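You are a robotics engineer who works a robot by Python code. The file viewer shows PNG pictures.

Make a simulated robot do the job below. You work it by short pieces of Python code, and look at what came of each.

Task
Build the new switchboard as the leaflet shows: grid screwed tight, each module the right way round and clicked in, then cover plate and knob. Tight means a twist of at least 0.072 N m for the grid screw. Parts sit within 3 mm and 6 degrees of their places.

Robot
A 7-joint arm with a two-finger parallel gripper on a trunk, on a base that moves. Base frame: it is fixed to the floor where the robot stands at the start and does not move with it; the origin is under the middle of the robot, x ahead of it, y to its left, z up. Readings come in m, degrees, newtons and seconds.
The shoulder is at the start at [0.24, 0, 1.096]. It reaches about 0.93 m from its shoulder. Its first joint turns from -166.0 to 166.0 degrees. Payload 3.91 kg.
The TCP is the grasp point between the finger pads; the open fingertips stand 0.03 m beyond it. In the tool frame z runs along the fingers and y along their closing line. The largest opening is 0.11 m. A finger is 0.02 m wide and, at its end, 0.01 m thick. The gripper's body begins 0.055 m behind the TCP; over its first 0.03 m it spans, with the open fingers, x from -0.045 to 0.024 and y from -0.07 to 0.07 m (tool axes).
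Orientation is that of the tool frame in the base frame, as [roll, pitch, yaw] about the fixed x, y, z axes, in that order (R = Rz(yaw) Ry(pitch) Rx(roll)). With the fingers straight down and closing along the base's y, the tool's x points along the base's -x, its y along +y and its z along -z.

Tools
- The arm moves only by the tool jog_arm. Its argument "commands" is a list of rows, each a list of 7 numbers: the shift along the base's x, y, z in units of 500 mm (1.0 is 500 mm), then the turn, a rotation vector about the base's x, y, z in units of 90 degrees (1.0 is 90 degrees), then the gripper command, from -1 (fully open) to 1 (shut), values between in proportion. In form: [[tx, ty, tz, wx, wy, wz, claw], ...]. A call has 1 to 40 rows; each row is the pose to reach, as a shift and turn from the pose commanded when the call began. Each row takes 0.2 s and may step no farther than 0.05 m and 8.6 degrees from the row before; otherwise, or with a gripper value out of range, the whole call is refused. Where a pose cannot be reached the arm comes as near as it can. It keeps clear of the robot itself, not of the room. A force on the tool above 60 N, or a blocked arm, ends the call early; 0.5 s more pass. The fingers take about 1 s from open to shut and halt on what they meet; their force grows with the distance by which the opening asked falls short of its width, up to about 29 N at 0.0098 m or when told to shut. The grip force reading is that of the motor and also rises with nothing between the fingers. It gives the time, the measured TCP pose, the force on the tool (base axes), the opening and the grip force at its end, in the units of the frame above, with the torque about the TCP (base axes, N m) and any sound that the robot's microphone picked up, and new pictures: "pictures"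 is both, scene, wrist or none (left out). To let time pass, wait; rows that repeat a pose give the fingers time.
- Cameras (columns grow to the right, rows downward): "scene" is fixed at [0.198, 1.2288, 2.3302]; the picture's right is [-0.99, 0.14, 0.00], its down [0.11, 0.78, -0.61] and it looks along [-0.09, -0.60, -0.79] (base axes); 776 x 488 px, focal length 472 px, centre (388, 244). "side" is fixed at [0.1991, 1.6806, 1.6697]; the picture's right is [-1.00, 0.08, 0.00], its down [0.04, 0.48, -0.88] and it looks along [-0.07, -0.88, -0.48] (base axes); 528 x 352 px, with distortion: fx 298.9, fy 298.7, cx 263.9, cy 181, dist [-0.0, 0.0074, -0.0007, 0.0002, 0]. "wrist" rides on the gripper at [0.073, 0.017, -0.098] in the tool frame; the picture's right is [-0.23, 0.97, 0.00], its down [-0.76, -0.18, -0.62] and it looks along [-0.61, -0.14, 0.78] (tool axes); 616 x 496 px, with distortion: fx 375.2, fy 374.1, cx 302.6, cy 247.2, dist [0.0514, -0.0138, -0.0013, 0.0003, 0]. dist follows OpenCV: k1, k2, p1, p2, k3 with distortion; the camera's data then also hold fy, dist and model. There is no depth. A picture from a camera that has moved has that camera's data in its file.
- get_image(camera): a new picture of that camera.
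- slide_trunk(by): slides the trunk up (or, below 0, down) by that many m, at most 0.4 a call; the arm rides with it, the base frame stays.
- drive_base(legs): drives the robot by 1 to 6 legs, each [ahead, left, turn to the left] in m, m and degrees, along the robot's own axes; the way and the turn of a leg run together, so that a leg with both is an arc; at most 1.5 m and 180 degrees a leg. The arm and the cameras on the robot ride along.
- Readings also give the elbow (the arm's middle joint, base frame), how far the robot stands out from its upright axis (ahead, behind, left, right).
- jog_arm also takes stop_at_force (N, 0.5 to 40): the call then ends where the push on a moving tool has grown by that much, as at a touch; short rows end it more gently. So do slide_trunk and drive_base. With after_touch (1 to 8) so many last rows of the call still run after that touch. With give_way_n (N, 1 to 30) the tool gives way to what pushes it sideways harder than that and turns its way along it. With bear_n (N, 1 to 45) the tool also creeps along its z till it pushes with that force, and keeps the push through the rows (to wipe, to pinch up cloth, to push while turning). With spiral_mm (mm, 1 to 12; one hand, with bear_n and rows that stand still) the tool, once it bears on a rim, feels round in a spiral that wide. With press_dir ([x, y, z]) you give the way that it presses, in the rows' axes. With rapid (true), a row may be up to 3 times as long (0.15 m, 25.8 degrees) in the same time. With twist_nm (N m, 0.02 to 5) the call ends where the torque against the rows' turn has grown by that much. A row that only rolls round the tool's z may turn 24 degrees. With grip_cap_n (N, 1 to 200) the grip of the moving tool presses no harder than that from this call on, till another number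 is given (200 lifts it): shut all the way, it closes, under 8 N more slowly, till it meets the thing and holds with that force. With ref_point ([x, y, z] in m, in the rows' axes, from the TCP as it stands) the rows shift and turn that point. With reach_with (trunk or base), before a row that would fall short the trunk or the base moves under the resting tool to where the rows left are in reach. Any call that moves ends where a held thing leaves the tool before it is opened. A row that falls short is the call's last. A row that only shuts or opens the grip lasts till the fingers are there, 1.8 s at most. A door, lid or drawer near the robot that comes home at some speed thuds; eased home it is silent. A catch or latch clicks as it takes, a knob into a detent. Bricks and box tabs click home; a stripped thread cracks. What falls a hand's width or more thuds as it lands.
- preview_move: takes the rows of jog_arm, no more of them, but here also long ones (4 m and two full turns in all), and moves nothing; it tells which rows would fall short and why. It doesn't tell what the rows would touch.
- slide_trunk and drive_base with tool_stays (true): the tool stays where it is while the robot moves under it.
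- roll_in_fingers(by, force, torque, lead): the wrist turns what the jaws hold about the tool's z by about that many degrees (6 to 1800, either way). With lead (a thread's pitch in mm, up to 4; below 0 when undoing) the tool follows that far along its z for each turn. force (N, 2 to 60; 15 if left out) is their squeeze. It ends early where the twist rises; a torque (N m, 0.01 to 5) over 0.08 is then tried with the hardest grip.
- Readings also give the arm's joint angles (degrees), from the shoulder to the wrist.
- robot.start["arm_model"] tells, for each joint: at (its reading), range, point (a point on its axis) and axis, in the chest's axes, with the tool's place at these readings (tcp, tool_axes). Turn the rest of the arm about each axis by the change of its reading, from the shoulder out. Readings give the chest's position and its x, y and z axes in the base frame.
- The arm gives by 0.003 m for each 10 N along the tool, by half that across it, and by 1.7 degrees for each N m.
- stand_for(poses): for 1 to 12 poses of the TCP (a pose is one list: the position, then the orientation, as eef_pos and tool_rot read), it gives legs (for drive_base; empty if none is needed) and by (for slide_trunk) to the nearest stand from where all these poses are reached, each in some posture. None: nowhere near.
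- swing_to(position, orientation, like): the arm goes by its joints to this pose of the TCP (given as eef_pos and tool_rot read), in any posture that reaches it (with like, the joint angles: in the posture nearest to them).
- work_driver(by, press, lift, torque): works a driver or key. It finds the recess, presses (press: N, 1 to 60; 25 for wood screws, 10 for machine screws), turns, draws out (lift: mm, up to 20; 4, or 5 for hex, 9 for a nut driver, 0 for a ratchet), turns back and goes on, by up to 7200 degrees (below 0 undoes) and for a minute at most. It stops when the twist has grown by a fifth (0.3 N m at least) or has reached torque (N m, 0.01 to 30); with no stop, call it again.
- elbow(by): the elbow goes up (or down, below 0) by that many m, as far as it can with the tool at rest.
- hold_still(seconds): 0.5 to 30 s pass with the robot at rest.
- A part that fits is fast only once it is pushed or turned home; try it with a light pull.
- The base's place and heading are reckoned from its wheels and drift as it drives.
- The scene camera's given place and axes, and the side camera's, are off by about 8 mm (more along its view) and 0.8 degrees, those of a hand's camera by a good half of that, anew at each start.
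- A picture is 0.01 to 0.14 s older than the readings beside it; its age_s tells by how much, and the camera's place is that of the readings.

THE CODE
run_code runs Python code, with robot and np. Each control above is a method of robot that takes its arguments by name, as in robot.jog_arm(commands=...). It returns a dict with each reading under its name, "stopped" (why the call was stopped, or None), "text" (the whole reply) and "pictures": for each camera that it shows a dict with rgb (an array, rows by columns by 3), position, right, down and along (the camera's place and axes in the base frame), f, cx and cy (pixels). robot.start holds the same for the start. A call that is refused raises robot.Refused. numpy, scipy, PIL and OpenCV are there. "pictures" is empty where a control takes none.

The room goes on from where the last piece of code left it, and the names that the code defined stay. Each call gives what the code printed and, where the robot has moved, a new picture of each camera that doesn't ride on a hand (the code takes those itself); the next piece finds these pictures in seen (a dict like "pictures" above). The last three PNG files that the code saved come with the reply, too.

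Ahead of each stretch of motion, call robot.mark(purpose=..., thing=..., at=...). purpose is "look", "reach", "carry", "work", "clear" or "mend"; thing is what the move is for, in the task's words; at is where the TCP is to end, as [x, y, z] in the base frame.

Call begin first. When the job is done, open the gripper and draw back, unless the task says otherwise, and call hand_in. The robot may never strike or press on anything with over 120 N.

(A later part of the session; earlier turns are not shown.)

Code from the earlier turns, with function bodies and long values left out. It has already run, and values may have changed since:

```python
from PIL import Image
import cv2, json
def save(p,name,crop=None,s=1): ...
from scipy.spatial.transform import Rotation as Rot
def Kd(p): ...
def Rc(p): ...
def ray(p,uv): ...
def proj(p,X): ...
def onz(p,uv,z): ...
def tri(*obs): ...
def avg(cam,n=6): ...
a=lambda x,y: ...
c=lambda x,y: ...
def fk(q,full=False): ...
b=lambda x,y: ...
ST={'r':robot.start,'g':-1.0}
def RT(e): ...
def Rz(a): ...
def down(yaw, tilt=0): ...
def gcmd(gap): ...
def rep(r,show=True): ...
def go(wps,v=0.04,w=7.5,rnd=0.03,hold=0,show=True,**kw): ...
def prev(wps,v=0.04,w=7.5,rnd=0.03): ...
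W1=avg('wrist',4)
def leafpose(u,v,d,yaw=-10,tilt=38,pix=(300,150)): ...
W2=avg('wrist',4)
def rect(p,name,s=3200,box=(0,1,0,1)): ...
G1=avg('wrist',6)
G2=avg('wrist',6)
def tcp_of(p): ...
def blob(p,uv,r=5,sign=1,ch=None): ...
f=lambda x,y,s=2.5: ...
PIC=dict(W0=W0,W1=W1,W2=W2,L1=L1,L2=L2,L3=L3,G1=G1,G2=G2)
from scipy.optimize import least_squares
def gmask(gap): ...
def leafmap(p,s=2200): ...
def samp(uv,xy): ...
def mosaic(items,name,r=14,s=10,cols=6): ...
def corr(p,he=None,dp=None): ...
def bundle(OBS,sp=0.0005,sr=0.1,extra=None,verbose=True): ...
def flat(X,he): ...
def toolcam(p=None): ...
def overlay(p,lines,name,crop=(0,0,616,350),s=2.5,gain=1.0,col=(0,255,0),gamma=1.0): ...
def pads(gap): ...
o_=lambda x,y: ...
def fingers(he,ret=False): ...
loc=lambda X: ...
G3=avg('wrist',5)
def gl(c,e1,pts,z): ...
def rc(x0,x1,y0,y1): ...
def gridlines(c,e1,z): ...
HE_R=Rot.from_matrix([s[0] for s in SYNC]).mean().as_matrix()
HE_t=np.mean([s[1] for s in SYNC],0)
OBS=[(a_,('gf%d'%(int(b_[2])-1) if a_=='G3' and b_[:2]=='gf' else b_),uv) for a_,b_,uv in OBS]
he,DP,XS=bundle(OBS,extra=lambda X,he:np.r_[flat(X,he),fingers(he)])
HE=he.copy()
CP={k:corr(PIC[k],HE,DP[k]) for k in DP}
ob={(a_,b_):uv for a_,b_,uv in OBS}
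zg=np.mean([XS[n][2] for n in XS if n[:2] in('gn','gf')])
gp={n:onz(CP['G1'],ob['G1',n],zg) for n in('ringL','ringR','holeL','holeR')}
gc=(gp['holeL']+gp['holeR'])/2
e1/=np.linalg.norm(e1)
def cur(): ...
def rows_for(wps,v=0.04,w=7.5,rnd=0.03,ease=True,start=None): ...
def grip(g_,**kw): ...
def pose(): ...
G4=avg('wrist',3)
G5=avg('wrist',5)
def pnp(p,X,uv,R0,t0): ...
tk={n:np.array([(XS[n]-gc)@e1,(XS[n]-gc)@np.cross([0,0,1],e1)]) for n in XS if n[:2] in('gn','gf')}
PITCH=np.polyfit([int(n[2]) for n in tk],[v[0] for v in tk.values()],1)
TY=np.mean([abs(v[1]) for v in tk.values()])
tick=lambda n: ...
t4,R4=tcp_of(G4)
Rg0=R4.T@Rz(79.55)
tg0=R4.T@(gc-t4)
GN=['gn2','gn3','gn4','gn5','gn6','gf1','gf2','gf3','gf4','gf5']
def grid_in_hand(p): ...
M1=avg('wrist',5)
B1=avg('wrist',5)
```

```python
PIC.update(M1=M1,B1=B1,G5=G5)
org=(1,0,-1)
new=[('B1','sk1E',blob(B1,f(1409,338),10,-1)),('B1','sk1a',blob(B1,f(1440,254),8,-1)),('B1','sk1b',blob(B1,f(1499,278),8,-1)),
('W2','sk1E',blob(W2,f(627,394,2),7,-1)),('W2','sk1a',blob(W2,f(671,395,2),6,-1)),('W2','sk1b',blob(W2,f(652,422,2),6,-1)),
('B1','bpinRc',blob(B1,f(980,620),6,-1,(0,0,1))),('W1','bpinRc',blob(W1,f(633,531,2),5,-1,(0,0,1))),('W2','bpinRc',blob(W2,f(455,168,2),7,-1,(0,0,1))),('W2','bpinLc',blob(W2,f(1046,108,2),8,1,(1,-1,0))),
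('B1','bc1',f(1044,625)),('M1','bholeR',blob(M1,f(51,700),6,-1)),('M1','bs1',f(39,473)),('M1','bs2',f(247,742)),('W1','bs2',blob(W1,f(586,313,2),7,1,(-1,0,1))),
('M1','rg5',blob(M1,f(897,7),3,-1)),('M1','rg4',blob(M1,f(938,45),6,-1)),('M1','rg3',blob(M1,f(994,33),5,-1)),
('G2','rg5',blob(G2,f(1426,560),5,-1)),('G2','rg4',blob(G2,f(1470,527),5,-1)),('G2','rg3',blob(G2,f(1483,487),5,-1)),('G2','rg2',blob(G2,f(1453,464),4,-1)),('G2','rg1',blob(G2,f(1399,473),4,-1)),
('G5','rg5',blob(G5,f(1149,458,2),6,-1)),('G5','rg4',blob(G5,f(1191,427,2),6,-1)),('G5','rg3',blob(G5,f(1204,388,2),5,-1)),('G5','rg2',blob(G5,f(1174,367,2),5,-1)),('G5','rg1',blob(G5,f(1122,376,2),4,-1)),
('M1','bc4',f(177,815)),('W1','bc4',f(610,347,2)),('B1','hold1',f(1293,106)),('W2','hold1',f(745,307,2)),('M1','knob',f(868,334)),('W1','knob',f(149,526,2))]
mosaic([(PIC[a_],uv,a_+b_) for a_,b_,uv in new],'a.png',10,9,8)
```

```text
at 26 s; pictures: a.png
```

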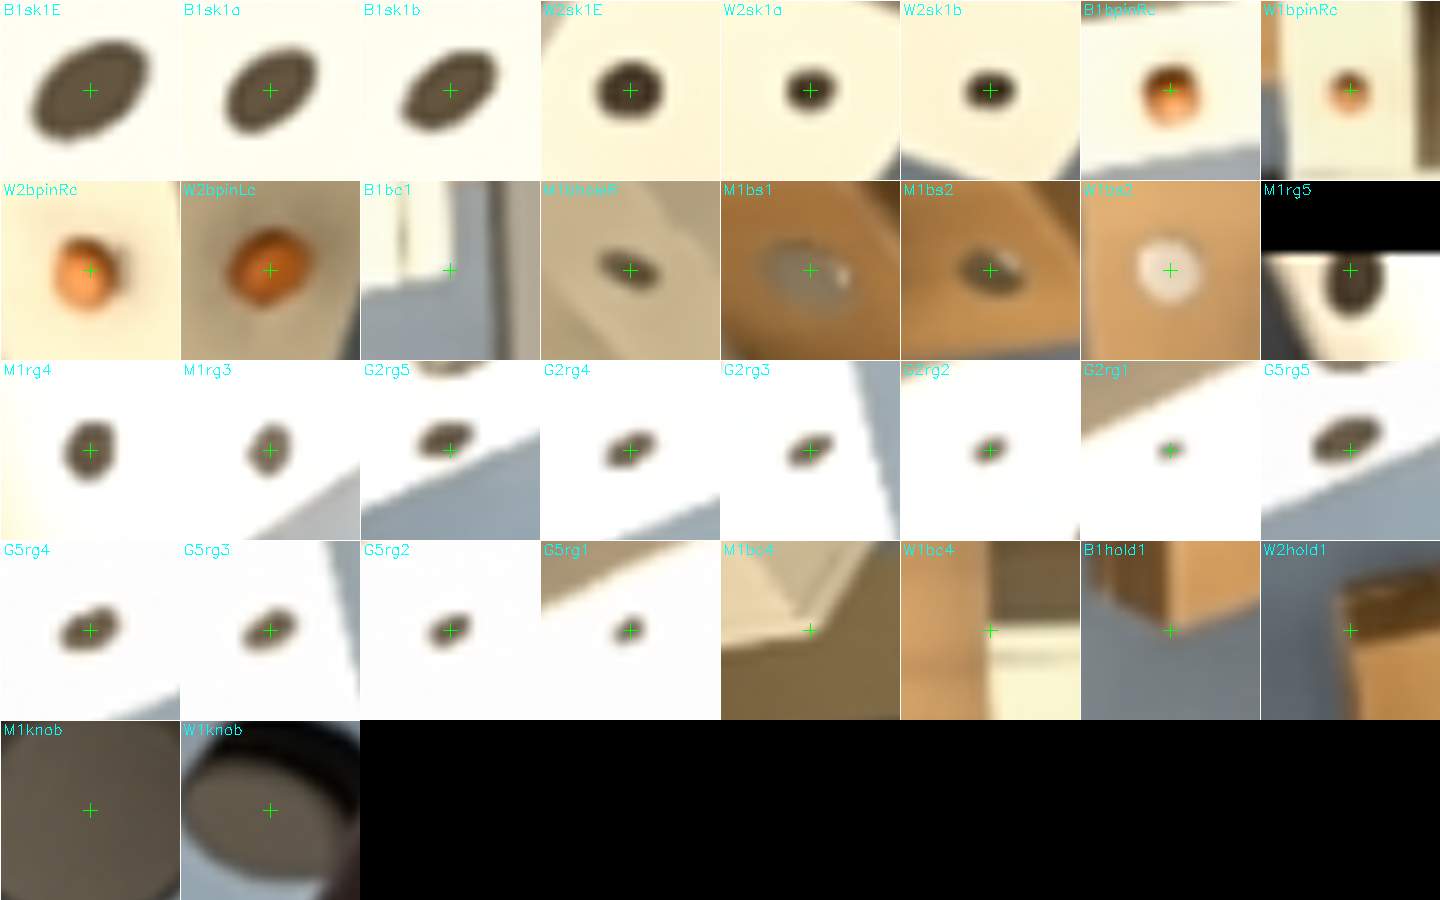

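```python
fix={('B1','bpinRc'):(.1,.5),('W1','bpinRc'):(0,.2),('W2','bpinRc'):(-.4,.3),('W2','bpinLc'):(0,-.3),('B1','bc1'):(.2,.8),('M1','bs1'):(-.3,.6),('M1','bs2'):(.1,.1),('M1','rg5'):(.4,.9),('G2','rg5'):(-.5,-1.2),('G5','rg5'):(-.4,-1.1),('M1','bc4'):(.4,.4),('W1','bc4'):(0,-.7),('W2','hold1'):(.2,1.7),('W1','knob'):(-.3,1.)}
for a_,b_,uv in new: OBS.append((a_,b_,uv+np.array(fix.get((a_,b_),(0,0)))))
OBS=[o for o in OBS if o[1] not in('bpinR','bpinL')]
he,DP,XS=bundle(OBS,extra=lambda X,he:np.r_[flat(X,he),fingers(he)])
print(fingers(he,True)[0]);HE=he.copy()
CP={k:corr(PIC[k],HE,DP[k]) for k in DP};ob={(a_,b_):uv for a_,b_,uv in OBS}
for n in XS:
    if n[:2] not in('lf','gn','gf'): print(n,XS[n])
zb=np.mean([XS[n][2] for n in('bc1','bc4','bholeR')])
pR=onz(CP['W2'],ob['W2','bpinRc'],XS['bpinRc'][2]);pL=onz(CP['W2'],ob['W2','bpinLc'],XS['bpinRc'][2]);c1_=onz(CP['W2'],ob['W2','bc1'],zb);c2_=onz(CP['W2'],ob['W2','bc2'],zb)
ang=lambda d:np.degrees(np.arctan2(d[1],d[0]))
print(zb,pR,pL,np.linalg.norm(pL-pR),ang(pL-pR),ang(c2_-c1_),np.linalg.norm(c2_-c1_),ang(XS['bc1']-XS['bc4'])+90,np.linalg.norm(XS['bc1']-XS['bc4']),ang(XS['bs1']-XS['bs2'])+90)
byaw=ang(pL-pR);b1=Rz(byaw)[:,0];b2=Rz(byaw)[:,1]
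bc=(pL+pR)/2+b2*0.05;bc[2]=zb;print('box centre',bc)
def boxlines(c,e,z): return [gl(c,e,rc(-112,112,-70,70),z),gl(c,e,rc(-110,110,-68,68),z)]+[gl(c,e,[(x,y)],z)[0] for x in(-104,104) for y in(0,-50)]
overlay(CP['B1'],boxlines(bc,b1,zb),'a.png',(100,0,470,300),4)
overlay(CP['W2'],boxlines(bc,b1,zb),'b.png',(170,0,570,130),4)
overlay(CP['W1'],boxlines(bc,b1,zb),'c.png',(270,120,570,300),4)
```

```text
he rot deg [-0.0798  0.2544 -0.1216] +- [0.088  0.0684 0.0707] shift tool mm [  5.2224   5.3815 -10.5424] +- [0.3883 0.2641 0.7517]
B1 drot [-0.02 -0.01  0.06] dpos [ 0.4  -0.13  0.01] med 0.04 max 0.2
G1 drot [ 0.06 -0.03  0.02] dpos [0.63 0.09 0.13] med 0.11 max 4.8
G2 drot [-0.01 -0.07  0.  ] dpos [ 0.03 -0.69 -0.32] med 0.11 max 0.3
G3 drot [ 0.02  0.03 -0.02] dpos [-0.53 -0.02 -0.16] med 0.07 max 0.4
G5 drot [-0.06 -0.01 -0.07] dpos [0.6  0.81 0.41] med 0.11 max 0.2
L1 drot [-0.06  0.05  0.01] dpos [-0.34  0.14  0.11] med 0.03 max 2.7
L2 drot [0.12 0.   0.03] dpos [-0.07  0.99 -0.09] med 0.03 max 0.4
L3 drot [-0.    0.03 -0.07] dpos [ 0.03 -1.15 -0.53] med 0.05 max 0.2
M1 drot [0.   0.04 0.  ] dpos [-0.55 -0.17  0.24] med 0.15 max 0.3
W1 drot [ 0.03 -0.01 -0.01] dpos [0.09 0.41 0.08] med 0.27 max 0.3
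W2 drot [-0.02 -0.04  0.01] dpos [-0.29 -0.28  0.12] med 0.12 max 0.2
[ 0.0909  0.8154 -0.7485]
ringL [ 0.9501 -0.0421  0.8169]
holeL [ 0.9995 -0.051   0.8168]
woodc [ 0.887  -0.098   0.8066]
bholeR [0.7166 0.3299 0.849 ]
bs1 [0.7821 0.2975 0.8092]
bc1 [0.7837 0.3099 0.8503]
usb [0.7772 0.2042 0.831 ]
cyl1 [ 0.9588 -0.0116  0.8158]
covc [0.8258 0.3102 0.8242]
sk1E [0.896  0.3549 0.831 ]
sk1a [0.9024 0.3762 0.8311]
sk1b [0.9166 0.3633 0.8309]
bpinRc [0.7656 0.3217 0.8514]
bs2 [0.6442 0.3226 0.8089]
rg5 [ 0.8137 -0.0237  0.8332]
rg4 [ 0.8023 -0.0313  0.833 ]
rg3 [ 0.7997 -0.0448  0.8331]
rg2 [ 0.8122 -0.0637  0.8419]
rg1 [ 4292.7702 -7446.9983  8942.3372]
bc4 [0.6463 0.3349 0.8486]
hold1 [0.8785 0.4194 0.8103]
knob [0.7279 0.0064 0.8091]
0.8492962036322229 [0.7657 0.3217 0.8514] [0.8025 0.526  0.8514] 0.20760685522805897 79.79139055608346 79.84978273002791 0.22471741126053715 79.68818191061482 0.1397371588836762 79.70372120198763
box centre [0.7349 0.4327 0.8493]
at 26 s; pictures: a.png, b.png, c.png
```

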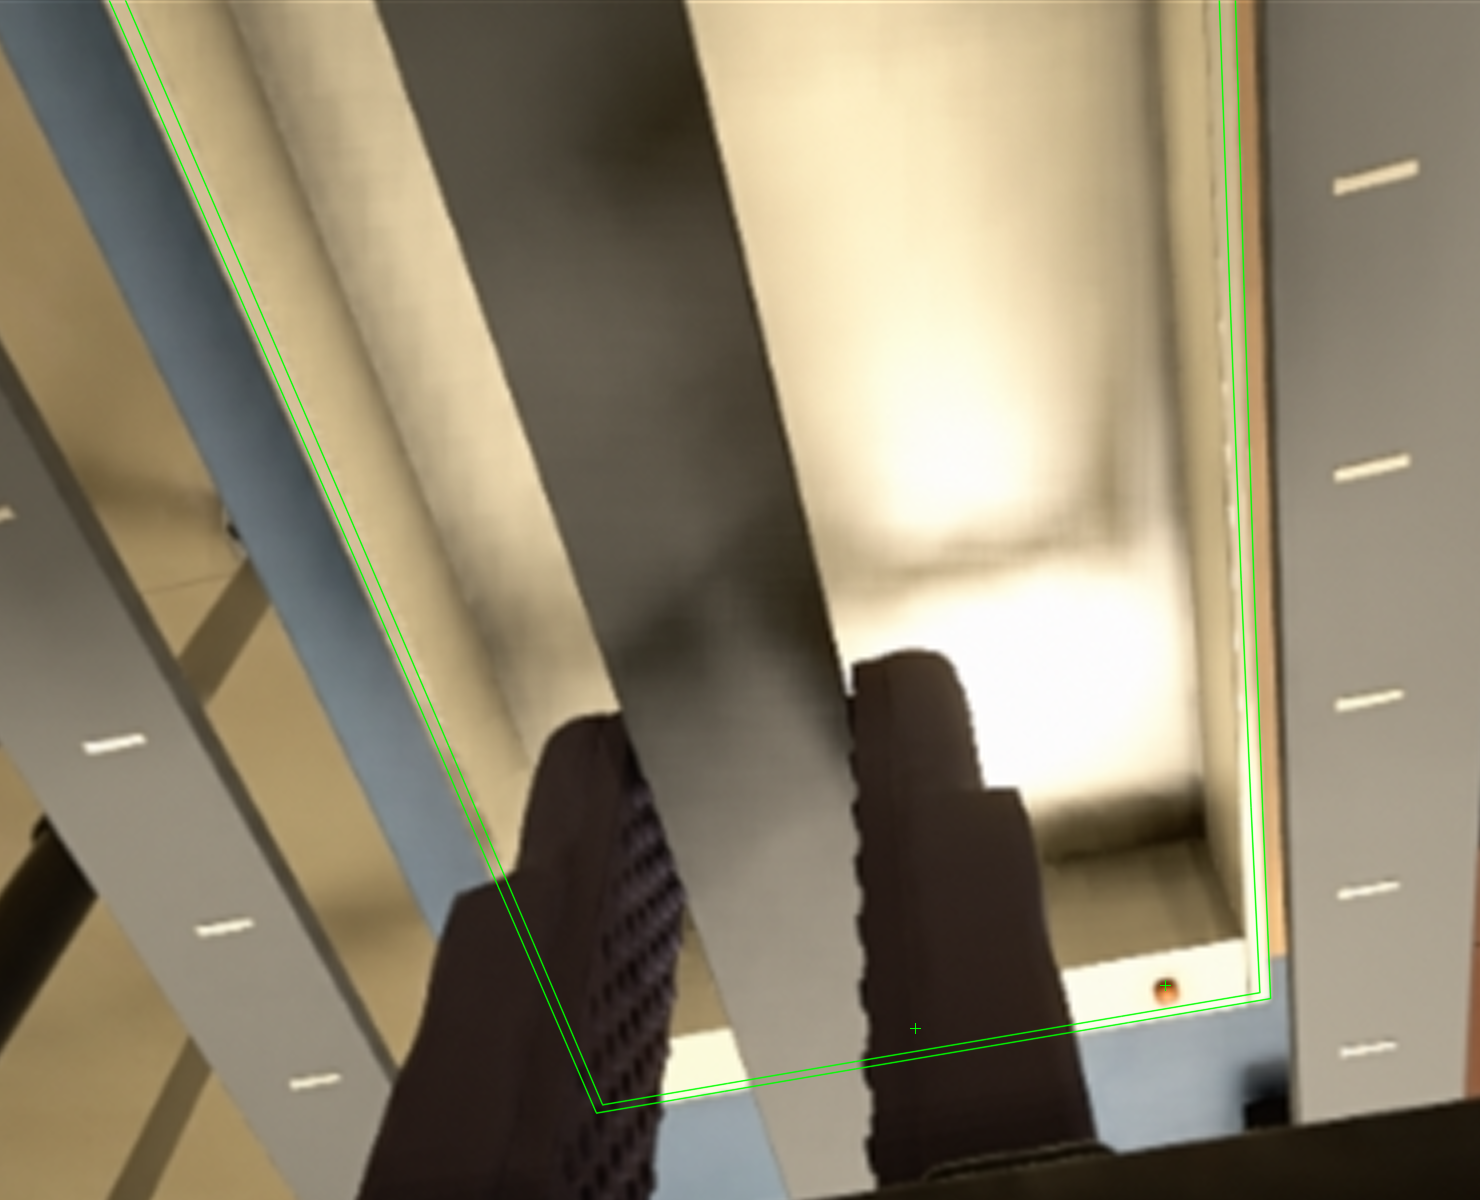

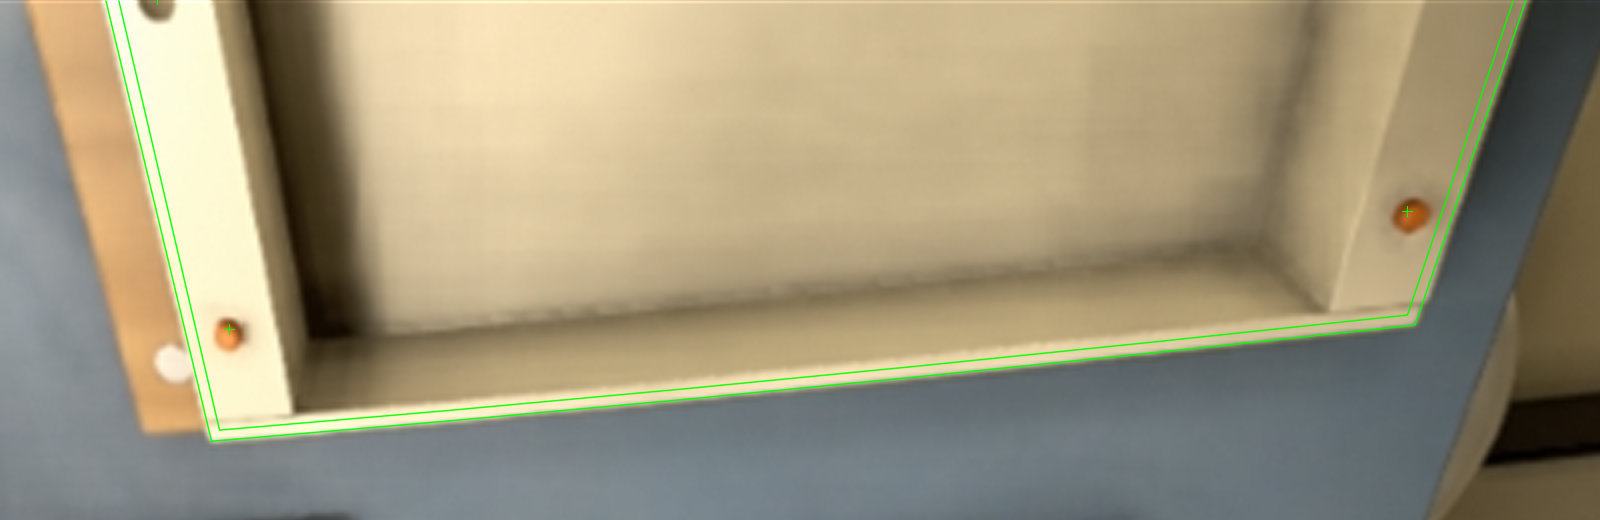

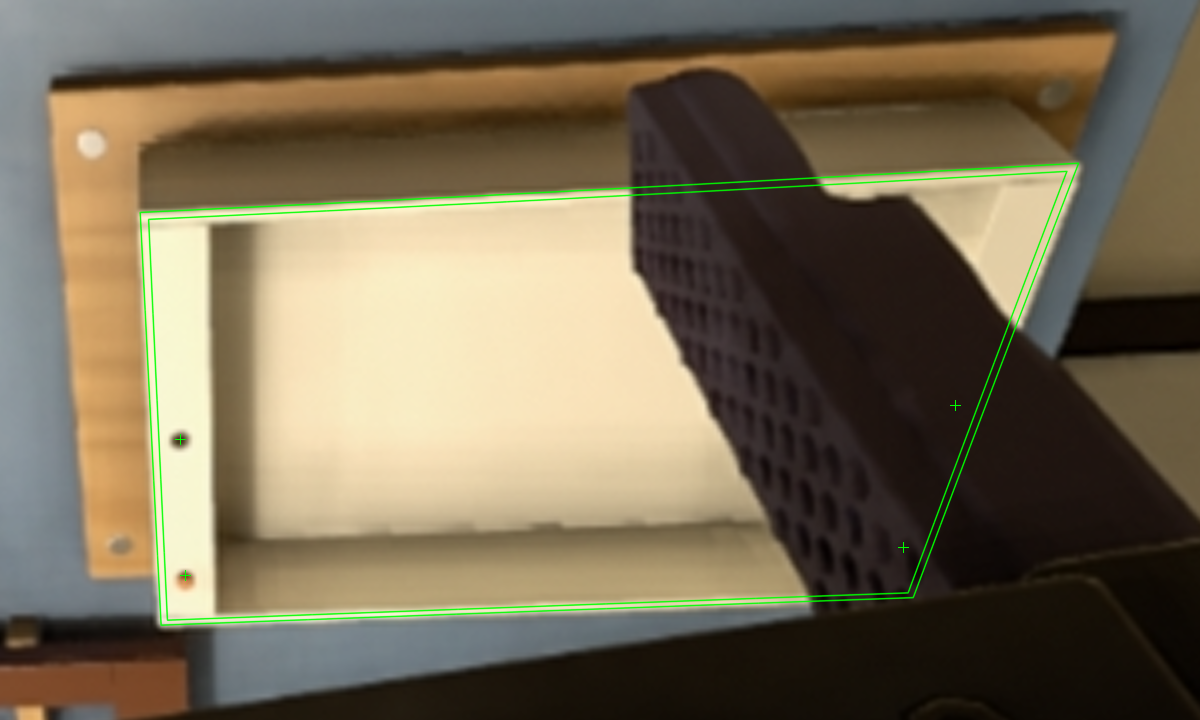

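```python
Rg,tg=grid_in_hand(B1)
Rt=Rz(byaw+180)@Rg.T
def tcp_for(X,Rt,t): return np.array(X)-Rt@t
pg=tcp_for(bc+[0,0,0.003],Rt,tg);print(pg,Rot.from_matrix(Rt).as_euler('xyz',degrees=True))
robot.mark(purpose='carry',thing='grid',at=pg.tolist())
go([(pg+[0,0,0.011],Rt)],v=0.025,rnd=0.02)
B2=avg('wrist',5);t,R=pose()
print('grid centre now',t+R@tg-bc,Rot.from_matrix(R@Rg).as_euler('xyz',degrees=True))
overlay(corr(B2),[XS[n] for n in('sk1E','sk1a','sk1b','hold1','covc','bs1','bc1')]+boxlines(bc,b1,zb),'a.png')
```

```text
in hand [-1.2308 -0.1914 21.7898] [-0.2223 -0.1637  0.0166] 0.43410355124950684
[0.7352 0.4338 0.8741] [179.7777  -0.1638  79.7754]
t 27.6 pos [0.7373 0.4317 0.8846] rot [179.8, -0.4, 79.9] F [0.3, 0.2, -1.1] M [0.01, -0.05, -0.02] gap 0.0205 gf 29.2 q [-94.6, 101.2, 99.4, 106.1, 82.0, 77.9, -89.8] | stopped: None
   > joints allow a turn about the tool's z of: [260.0, -80.0]
TCP [0.7366 0.4326 0.8829] yaw -100.24 lean [0.1  0.55]
grid centre now [ 0.0013 -0.0011  0.0118] [  -0.2262    0.3937 -100.2217]
at 28 s; pictures: scene, side, a.png
```

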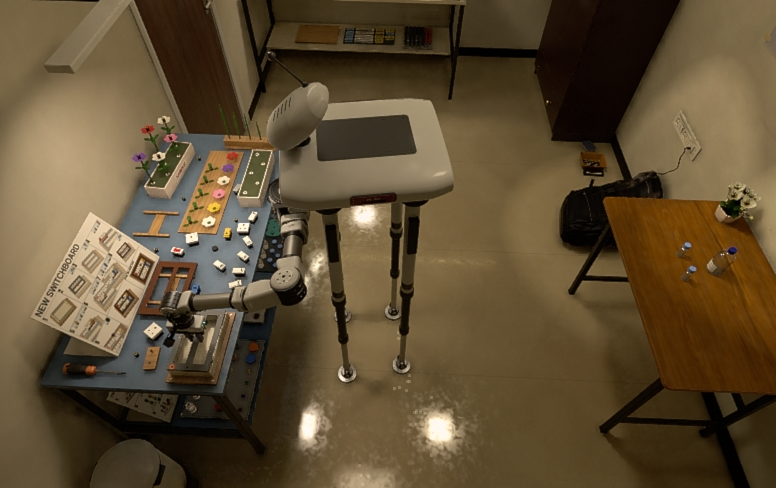

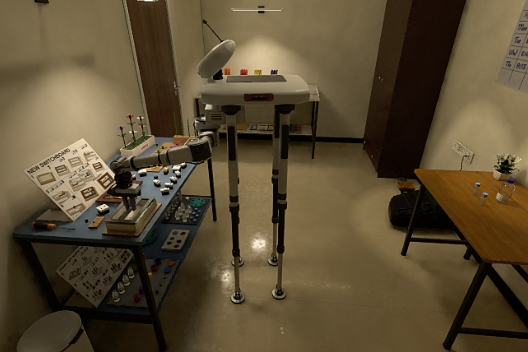

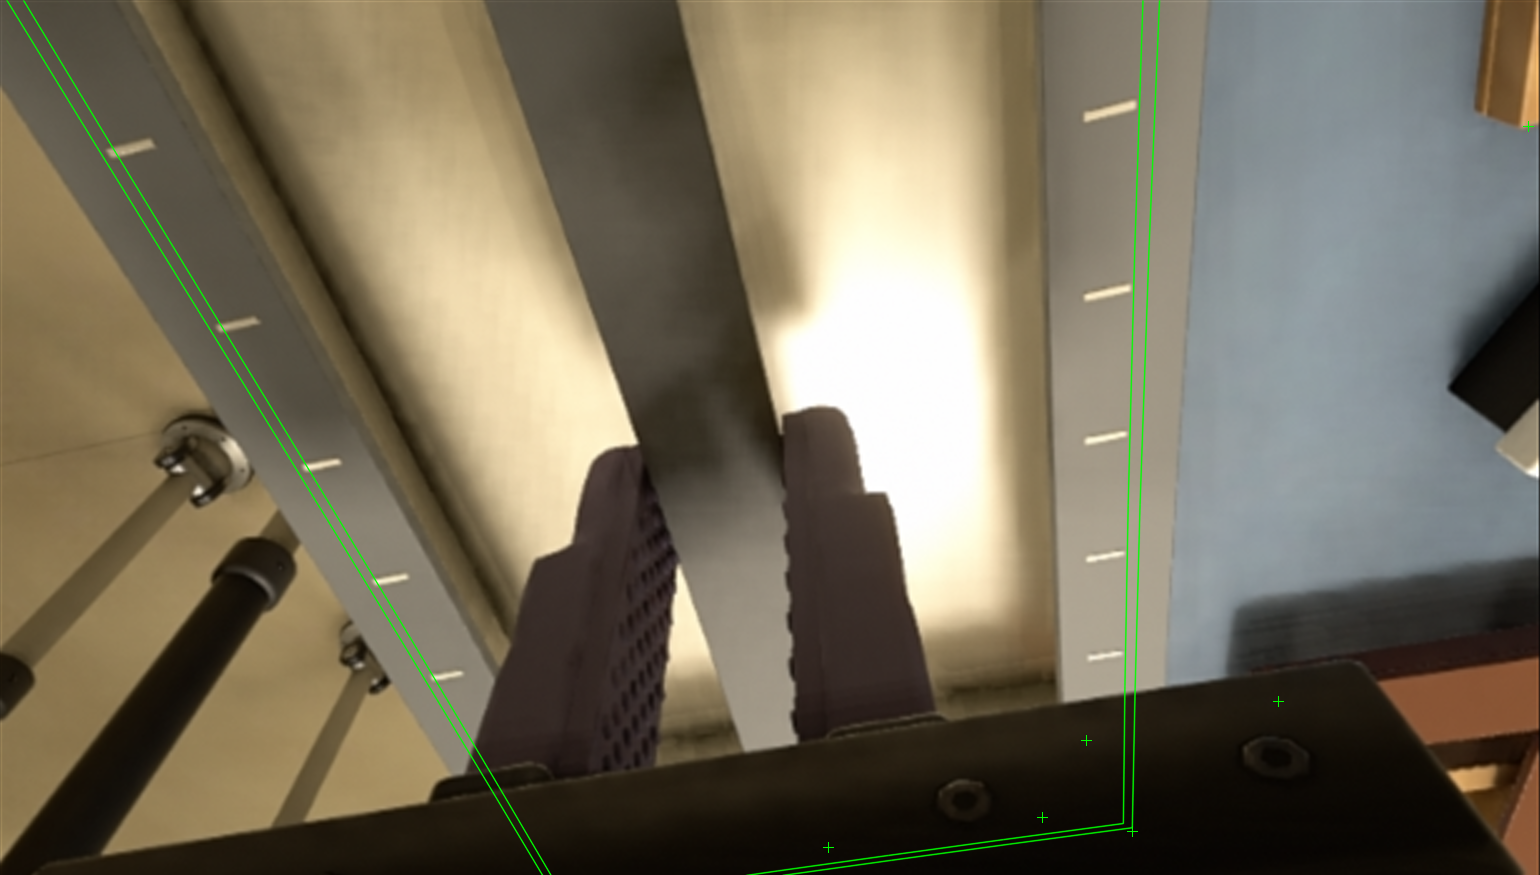

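```python
go([(pg+[0,0,0.0055],Rt)],v=0.005,rnd=0.002)
B3=avg('wrist',5);t,R=pose()
d=t+R@tg-bc;print('grid centre now',d,Rot.from_matrix(R@Rg).as_euler('xyz',degrees=True))
mosaic([(B2,proj(corr(B2),XS['hold1'])),(B3,proj(corr(B3),XS['hold1']))],'a.png',12,12,2)
```

```text
t 28.3 pos [0.7358 0.4336 0.8817] rot [179.8, 0.1, 79.9] F [-0.2, -0.8, -1.4] M [-0.02, -0.01, 0.02] gap 0.0205 gf 29.1 q [-94.9, 100.9, 99.6, 105.7, 81.8, 77.9, -89.1] | stopped: None
   > joints allow a turn about the tool's z of: [260.0, -80.0]
TCP [0.7352 0.4327 0.8811] yaw -100.11 lean [-0.03 -0.07]
grid centre now [-0.0001 -0.0012  0.01  ] [  -0.2358   -0.2406 -100.0972]
at 28 s; pictures: scene, side, a.png
```

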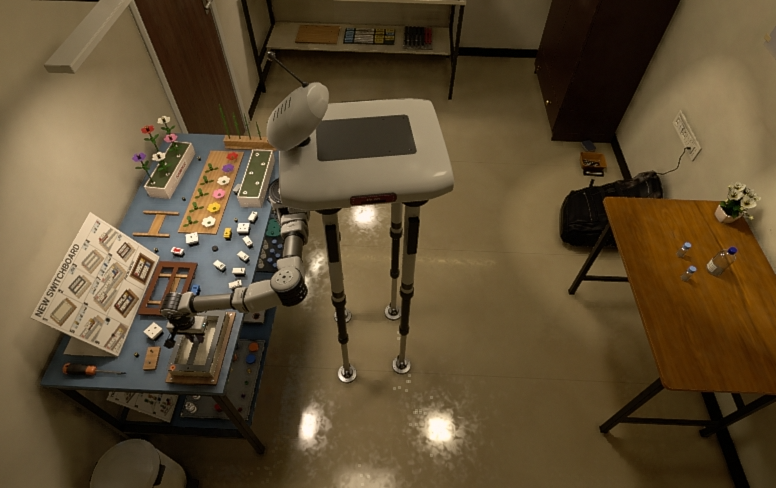

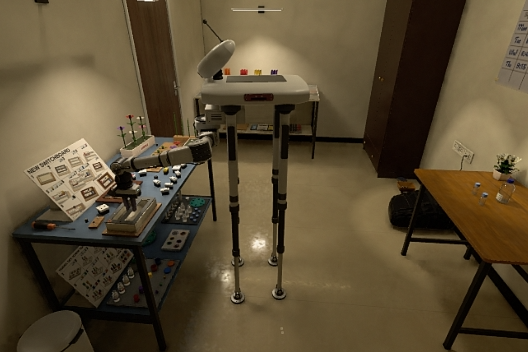

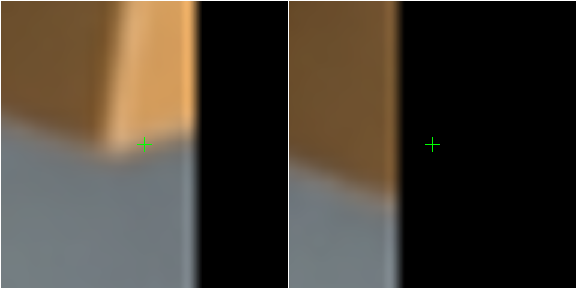

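```python
def track(pa,pb,uv,h=10,s_=12,guess=(0,0)):
    ia=cv2.cvtColor(pa['rgb'],cv2.COLOR_RGB2GRAY);ib=cv2.cvtColor(pb['rgb'],cv2.COLOR_RGB2GRAY)
    o,st,er=cv2.calcOpticalFlowPyrLK(ia,ib,np.float32([uv]),np.float32([np.array(uv)+guess]),winSize=(2*h+1,2*h+1),maxLevel=1,flags=cv2.OPTFLOW_USE_INITIAL_FLOW)
    return o[0]
feat=[(f(1478,111),0.80),(f(1450,388),0.80),(f(1497,451),0.823),(f(205,455),0.03),(f(255,575),0.42),(f(365,655),0.03),(f(1500,780),0.81)]
c2=corr(B2);X=np.array([onz(c2,u,z) for u,z in feat])
def moved(p,dt,drv):
    t,_=tcp_of(p);q=dict(p);D=Rot.from_rotvec(drv).as_matrix();R=D@Rc(p);q['position']=t+D@(p['position']-t)+dt;q['right'],q['down'],q['along']=R.T;return q
t2,R2=tcp_of(B2)
cmd=corr(moved(B2,pg+[0,0,0.0055]-t2,Rot.from_matrix(Rt@R2.T).as_rotvec()))
for (u,z),x in zip(feat,X):
    print(u.round(1),'seen',(track(B2,B3,u,7,guess=proj(cmd,x)-u)-u).round(1),'cmd',(proj(cmd,x)-u).round(1),'read',(proj(corr(B3),x)-u).round(1))
B3b=avg('wrist',5)
print(np.abs(B3b['rgb'].astype(int)-B3['rgb']).mean(),track(B3,B3b,feat[1][0])-feat[1][0])
Image.fromarray(np.vstack([B2['rgb'][:350],B3['rgb'][:350]])).resize((1232,1400),Image.LANCZOS).save('a.png')
```

```text
[590.9  44.1] seen [8.1 2.7] cmd [6.8 1.7] read [ 6.7 -1.7]
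[579.7 154.9] seen [5.8 2.7] cmd [5.1 2.3] read [ 4.5 -0.6]
[598.5 180.1] seen [20.2  2.8] cmd [5.9 3. ] read [4.9 0. ]
[ 81.7 181.7] seen [-1.  -1.9] cmd [-2.3 -0.7] read [-1.8 -3.8]
[101.7 229.7] seen [-0.1 -1. ] cmd [-1.6  0.1] read [-1.2 -3. ]
[145.7 261.7] seen [-0.7 -1.4] cmd [-1.4 -0.7] read [-1.  -3.4]
[599.7 311.7] seen [4.4 2.2] cmd [3.2 1.9] read [ 1.8 -0.7]
2.0523920803658706 [0.1206 0.0151]
at 28 s; pictures: a.png
```

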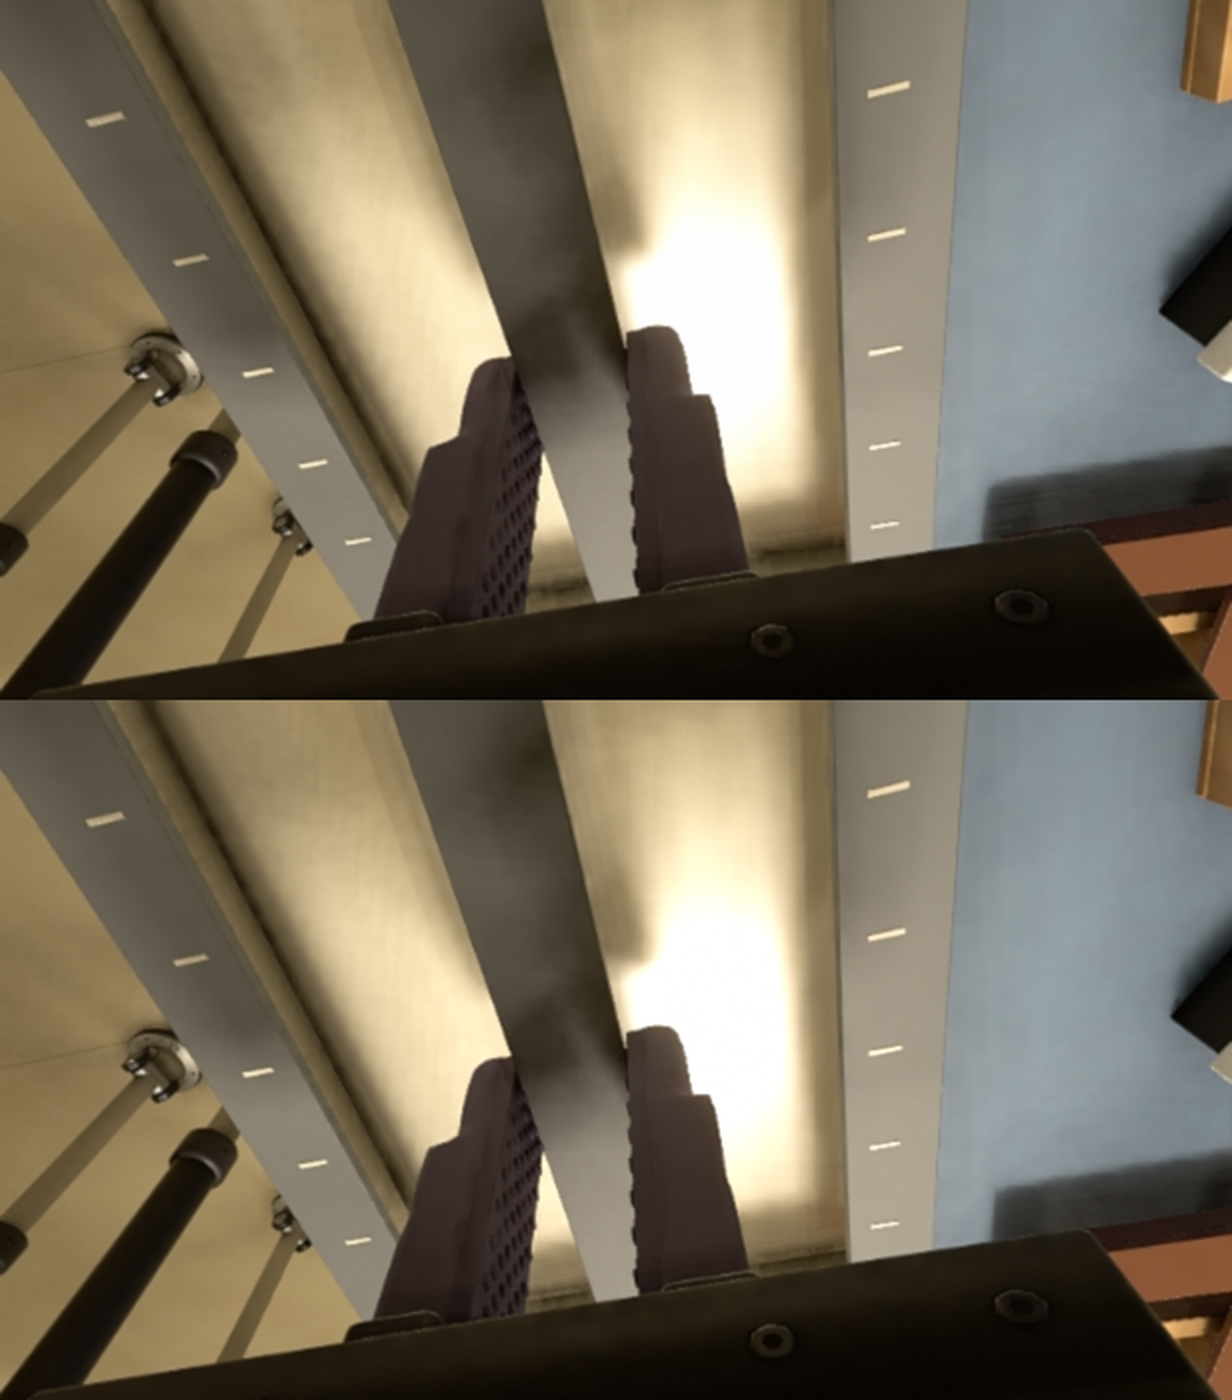

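```python
EST=dict(t=np.array([0.7355,0.4333,0.8809]),R=Rot.from_matrix([Rt,tcp_of(B3)[1],RT(ST['r']['tool_rot'])]).mean().as_matrix(),vt=0.3e-3**2,vr=0.1**2)
def cur(): return EST['t'].copy(),EST['R'].copy()
def upd(t,R,st,sr):
    k=EST['vt']/(EST['vt']+st**2);EST['t']=EST['t']+k*(np.array(t)-EST['t']);EST['vt']*=1-k
    k=EST['vr']/(EST['vr']+sr**2);EST['R']=Rot.from_rotvec(k*Rot.from_matrix(R@EST['R'].T).as_rotvec()).as_matrix()@EST['R'];EST['vr']*=1-k
def after(r,row=None):
    p=robot.get_image(camera='wrist')['pictures']['wrist'];tc,Rc_=tcp_of(p)
    if row is not None:
        d=np.array(row[:3])*0.5;rv=np.radians(np.array(row[3:6])*90)
        EST['t']=EST['t']+d;EST['R']=Rot.from_rotvec(rv).as_matrix()@EST['R']
        s=np.linalg.norm(d)+0.1*np.linalg.norm(rv)
        if s>0: EST['vt']+=min(0.25e-3+0.012*s,2e-3)**2;EST['vr']+=min(0.1+3*s,0.4)**2
        if np.linalg.norm((tc+np.array(r['eef_pos']))/2-EST['t'])>0.0022: row=None
    if row is None: EST['vt']=1;EST['vr']=100
    elif s==0: return
    upd(tc,Rc_,0.65e-3,0.17);upd(r['eef_pos'],RT(r['tool_rot']),0.6e-3,0.12)
def rep(r,show=True):
    ST['r']=r
    if show:
        t,R=cur();x=-R[:,0]
        print('t %.1f'%r['time_s'],'est',t,'yaw %.2f'%np.degrees(np.arctan2(x[1],x[0])),'lean',np.degrees(R[:2,2]).round(2),'F',r['force'],'M',r['moment'],'gap',r['finger_gap'],'gf',r['gripper_force'],'q',[round(q) for q in r['joint angles']],'| stopped:',r['stopped'])
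        known=('time_s','eef_pos','tool_rot','force:','moment','finger_gap','gripper_force','joint angles','elbow','trunk travel','robot x','stands out','chest ','joints allow')
        for l in r['text'].split('\n'):
            if l.strip() and not l.startswith(known): print('   >',l)
    return r
def jog(rows,show=True,**kw):
    rows=[[float(x) for x in r_] for r_ in rows]
    r=robot.jog_arm(commands=rows,**kw);ST['g']=rows[-1][6]
    free=r['stopped'] is None and not any(k in kw for k in('bear_n','give_way_n','ref_point')) and np.linalg.norm(r['force'])<3
    after(r,rows[-1] if free else None);return rep(r,show)
def go(wps,v=0.04,w=7.5,rnd=0.03,hold=0,show=True,**kw):
    rows=rows_for(wps,v,w,rnd);rows+=[rows[-1]]*hold
    return jog(rows,show,**kw)
def grip(g_,**kw): return jog([[0,0,0,0,0,0,g_]],**kw)
def pic(n=5):
    # averaged wrist picture with the filtered pose and the refined mount
    p=avg('wrist',n);t,R=cur();p['position']=t+R@HE_t;p['right'],p['down'],p['along']=(R@HE_R).T;return p
robot.mark(purpose='work',thing='grid',at=pg.tolist())
r=go([(pg+[0,0,-0.003],Rt)],v=0.0015,rnd=0.0005,stop_at_force=6)
B4=pic();Rg2,tg2=grid_in_hand(B4);t,R=cur();print(t+R@tg2-bc,Rot.from_matrix(R@Rg2).as_euler('xyz',degrees=True))
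overlay(corr(B4),gridlines(bc,b1,zb+.003),'a.png')
```

```text
t 29.6 est [0.7353 0.4337 0.8793] yaw -99.98 lean [ 0.3  -0.12] F [-0.7, -0.6, 1.0] M [-0.05, -0.03, 0.11] gap 0.0205 gf 29.2 q [-95, 101, 100, 106, 82, 78, -89] | stopped: stopped in row 4: the force on the tool changed by as much as was asked; the commanded pose now lies on the row's line, as far along as the tool got
   > stopped in row 4: the force on the tool changed by as much as was asked; the commanded pose now lies on the row's line, as far along as the tool got
in hand [-1.2036 -0.1817 21.7369] [-0.0109 -0.1204  0.0161] 0.44563533030708413
[ 0.0002 -0.0002  0.0083] [  0.3035  -0.1833 -99.9622]
at 30 s; pictures: scene, side, a.png
```

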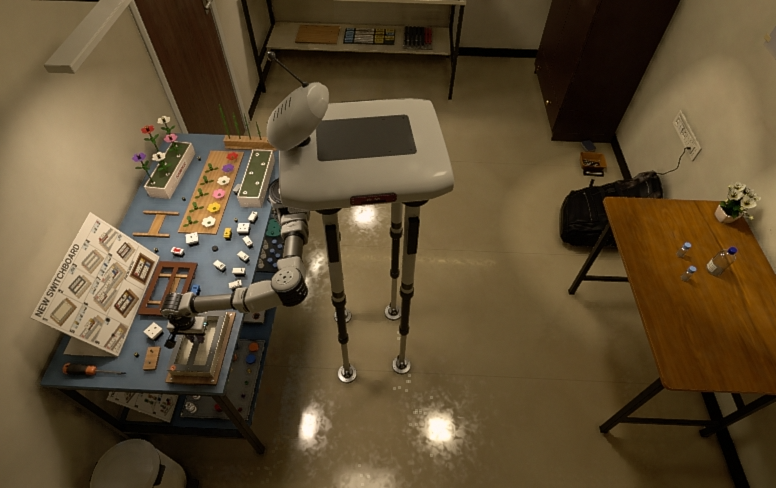

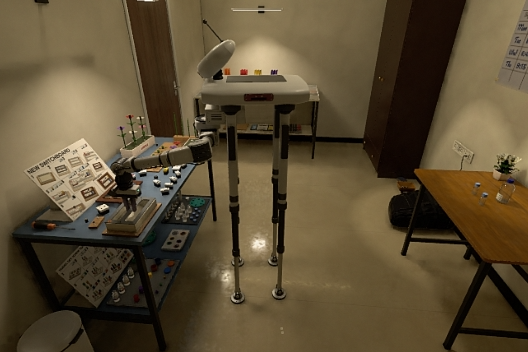

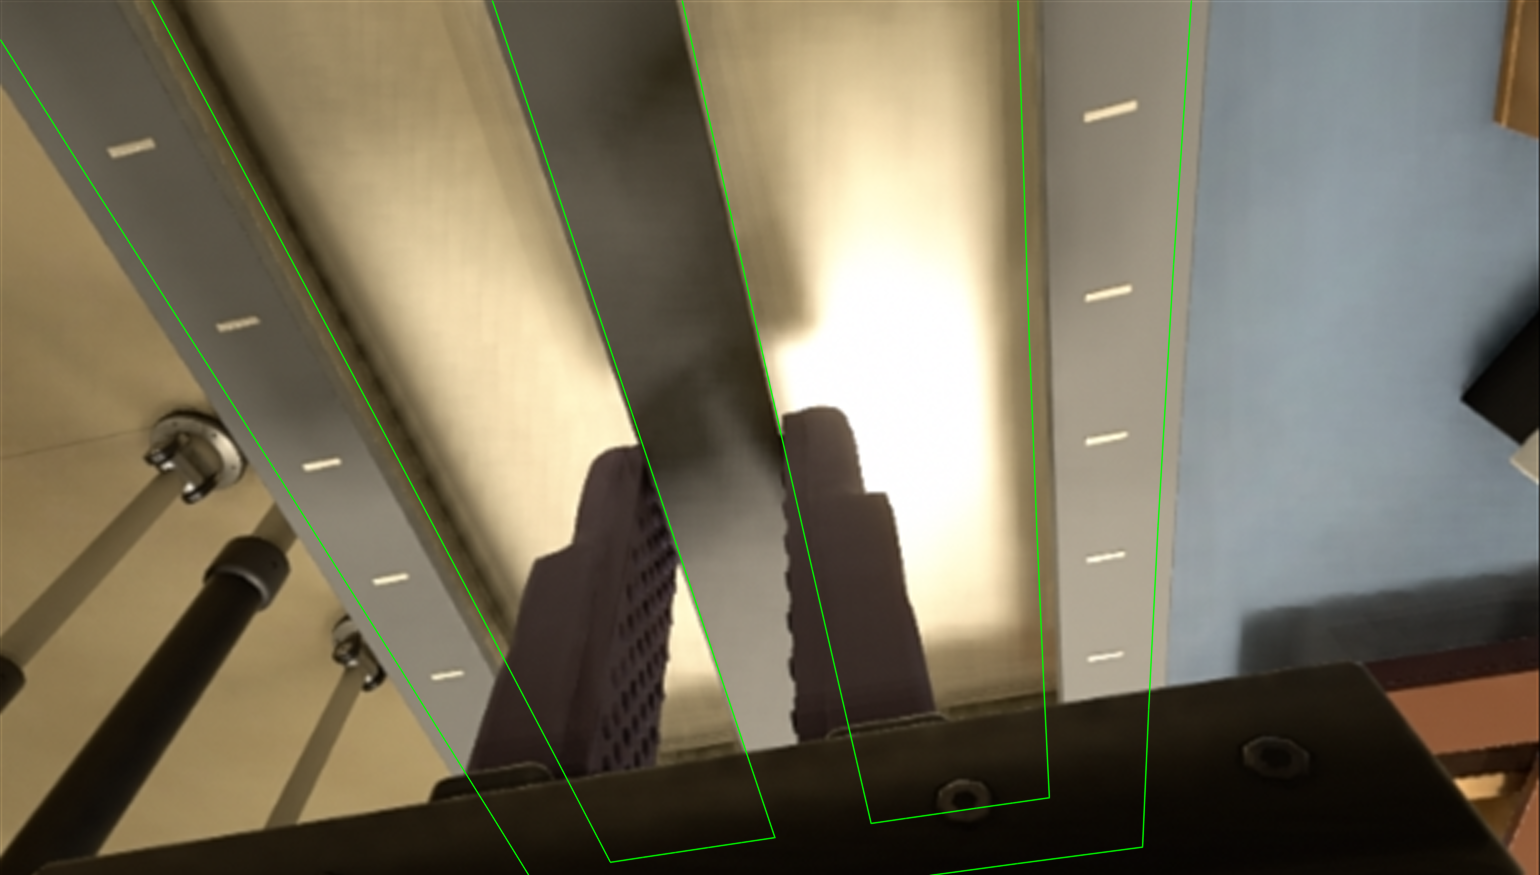

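```python
t,R=cur()
r=go([(t+[0,0,-0.008],Rz(0.15)@R)],v=0.001,rnd=0.0005,stop_at_force=12)
B5=pic();Rg2,tg2=grid_in_hand(B5);t,R=cur();print(t+R@tg2-bc,Rot.from_matrix(R@Rg2).as_euler('xyz',degrees=True))
```

```text
t 31.9 est [0.7347 0.4336 0.8783] yaw -100.06 lean [ 0.39 -0.57] F [-0.8, -2.0, 0.3] M [-0.01, 0.03, -0.03] gap 0.0205 gf 28.9 q [-95, 101, 100, 106, 82, 78, -89] | stopped: stopped in row 8: the force on the tool changed by as much as was asked; the commanded pose now lies on the row's line, as far along as the tool got
   > stopped in row 8: the force on the tool changed by as much as was asked; the commanded pose now lies on the row's line, as far along as the tool got
in hand [-1.1943 -0.1784 21.707 ] [ 0.0451 -0.1703  0.0114] 0.41447634418631196
[-0.0005 -0.0004  0.0073] [   0.5321   -0.6649 -100.0465]
at 32 s; pictures: scene, side
```

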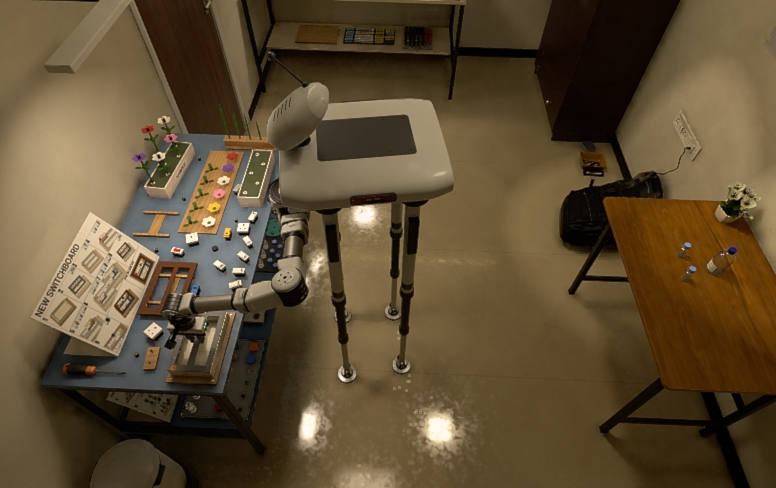

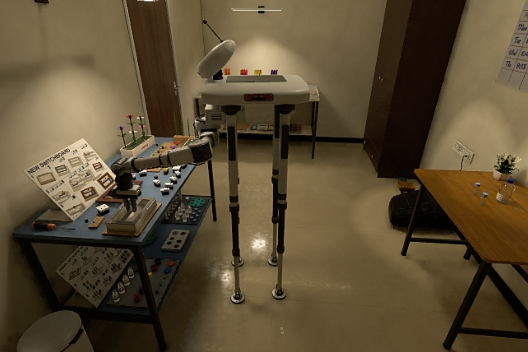

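```python
feat=[(f(1478,111),0.80),(f(1450,388),0.80),(f(205,455),0.03),(f(255,575),0.42),(f(365,655),0.03),(f(1500,780),0.81)]
# landmark: socket body's bottom corner and holder's bottom corner, from B1
lm1=onz(CP['B1'],f(1277,297),0.799);lm2=onz(CP['B1'],f(1272,97),0.799)
print(tri((CP['B1'],f(1277,297)),(corr(B2),f(1450,388))),tri((CP['B1'],f(1272,97)),(corr(B2),f(1476,111))))
X=np.array([onz(c2,u,z) for u,z in feat])
for nm,B in(('B3',B3),('B4',B4),('B5',B5)):
    uv=np.array([track(B2,B,u,7,guess=proj(corr(B),x)-u) for (u,z),x in zip(feat,X)])
    s=least_squares(lambda x:np.r_[(proj(corr(moved(B2,x[:3],x[3:])),X)-uv).ravel()],np.zeros(6),x_scale=1e-3)
    print(nm,s.x[:3]*1e3,np.degrees(s.x[3:]),np.abs(s.fun).max(),(uv-np.array([u for u,z in feat])).round(1).tolist())
print(tcp_of(B2)[0])
ims=[overlay(corr(B5),[lm1,lm2,XS['hold1']],None,(416,0,616,300),4),overlay(CP['B1'],[lm1,lm2,XS['hold1']],None,(416,0,616,300),4)]
Image.fromarray(np.hstack(ims)).save('a.png')
mosaic([(G1,ob['G1','ringR']),(G1,ob['G1','ringL']),(G1,ob['G1','holeR']),(G2,ob['G2','ringL']),(W2,ob['W2','bpinRc']),(W2,ob['W2','bpinLc']),(B1,ob['B1','bpinRc']),(B1,f(200,150))],'b.png',14,12,4)
for nm,p,X_ in(('ringR',CP['G1'],gp['ringR']),('pinR',CP['W2'],XS['bpinRc']),('pinR',CP['B1'],XS['bpinRc'])): print(nm,(X_-p['position'])@p['along']/375*1e3,'mm/px')
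```

```text
(array([0.8792, 0.3581, 0.7898]), [0.73, 1.02]) (array([0.8819, 0.4163, 0.7889]), [0.25, 0.37])
B3 [-1.744   1.8896 -2.7292] [-0.4459  0.0379  0.0453] 0.5558529557418979 [[8.1, 2.7], [5.8, 2.7], [-1.0, -1.9], [-0.1, -1.0], [-0.7, -1.4], [4.4, 2.2]]
B4 [-0.531   2.3033 -5.4277] [-0.8482 -0.1475 -0.0806] 0.6215041921844602 [[7.8, 4.2], [5.2, 4.2], [-4.0, -1.6], [-2.8, -0.3], [-1.4, -1.6], [2.8, 3.2]]
B5 [-1.159   2.5168 -6.2223] [-1.2016 -0.2012 -0.1594] 0.4444992542048851 [[10.2, 2.8], [6.9, 3.3], [-5.0, -2.5], [-3.4, -1.0], [-2.1, -3.0], [3.6, 1.9]]
[0.7366 0.4326 0.8829]
ringR 0.7573703136724901 mm/px
pinR 0.7302632297885614 mm/px
pinR 0.787345844353721 mm/px
at 32 s; pictures: a.png, b.png
```

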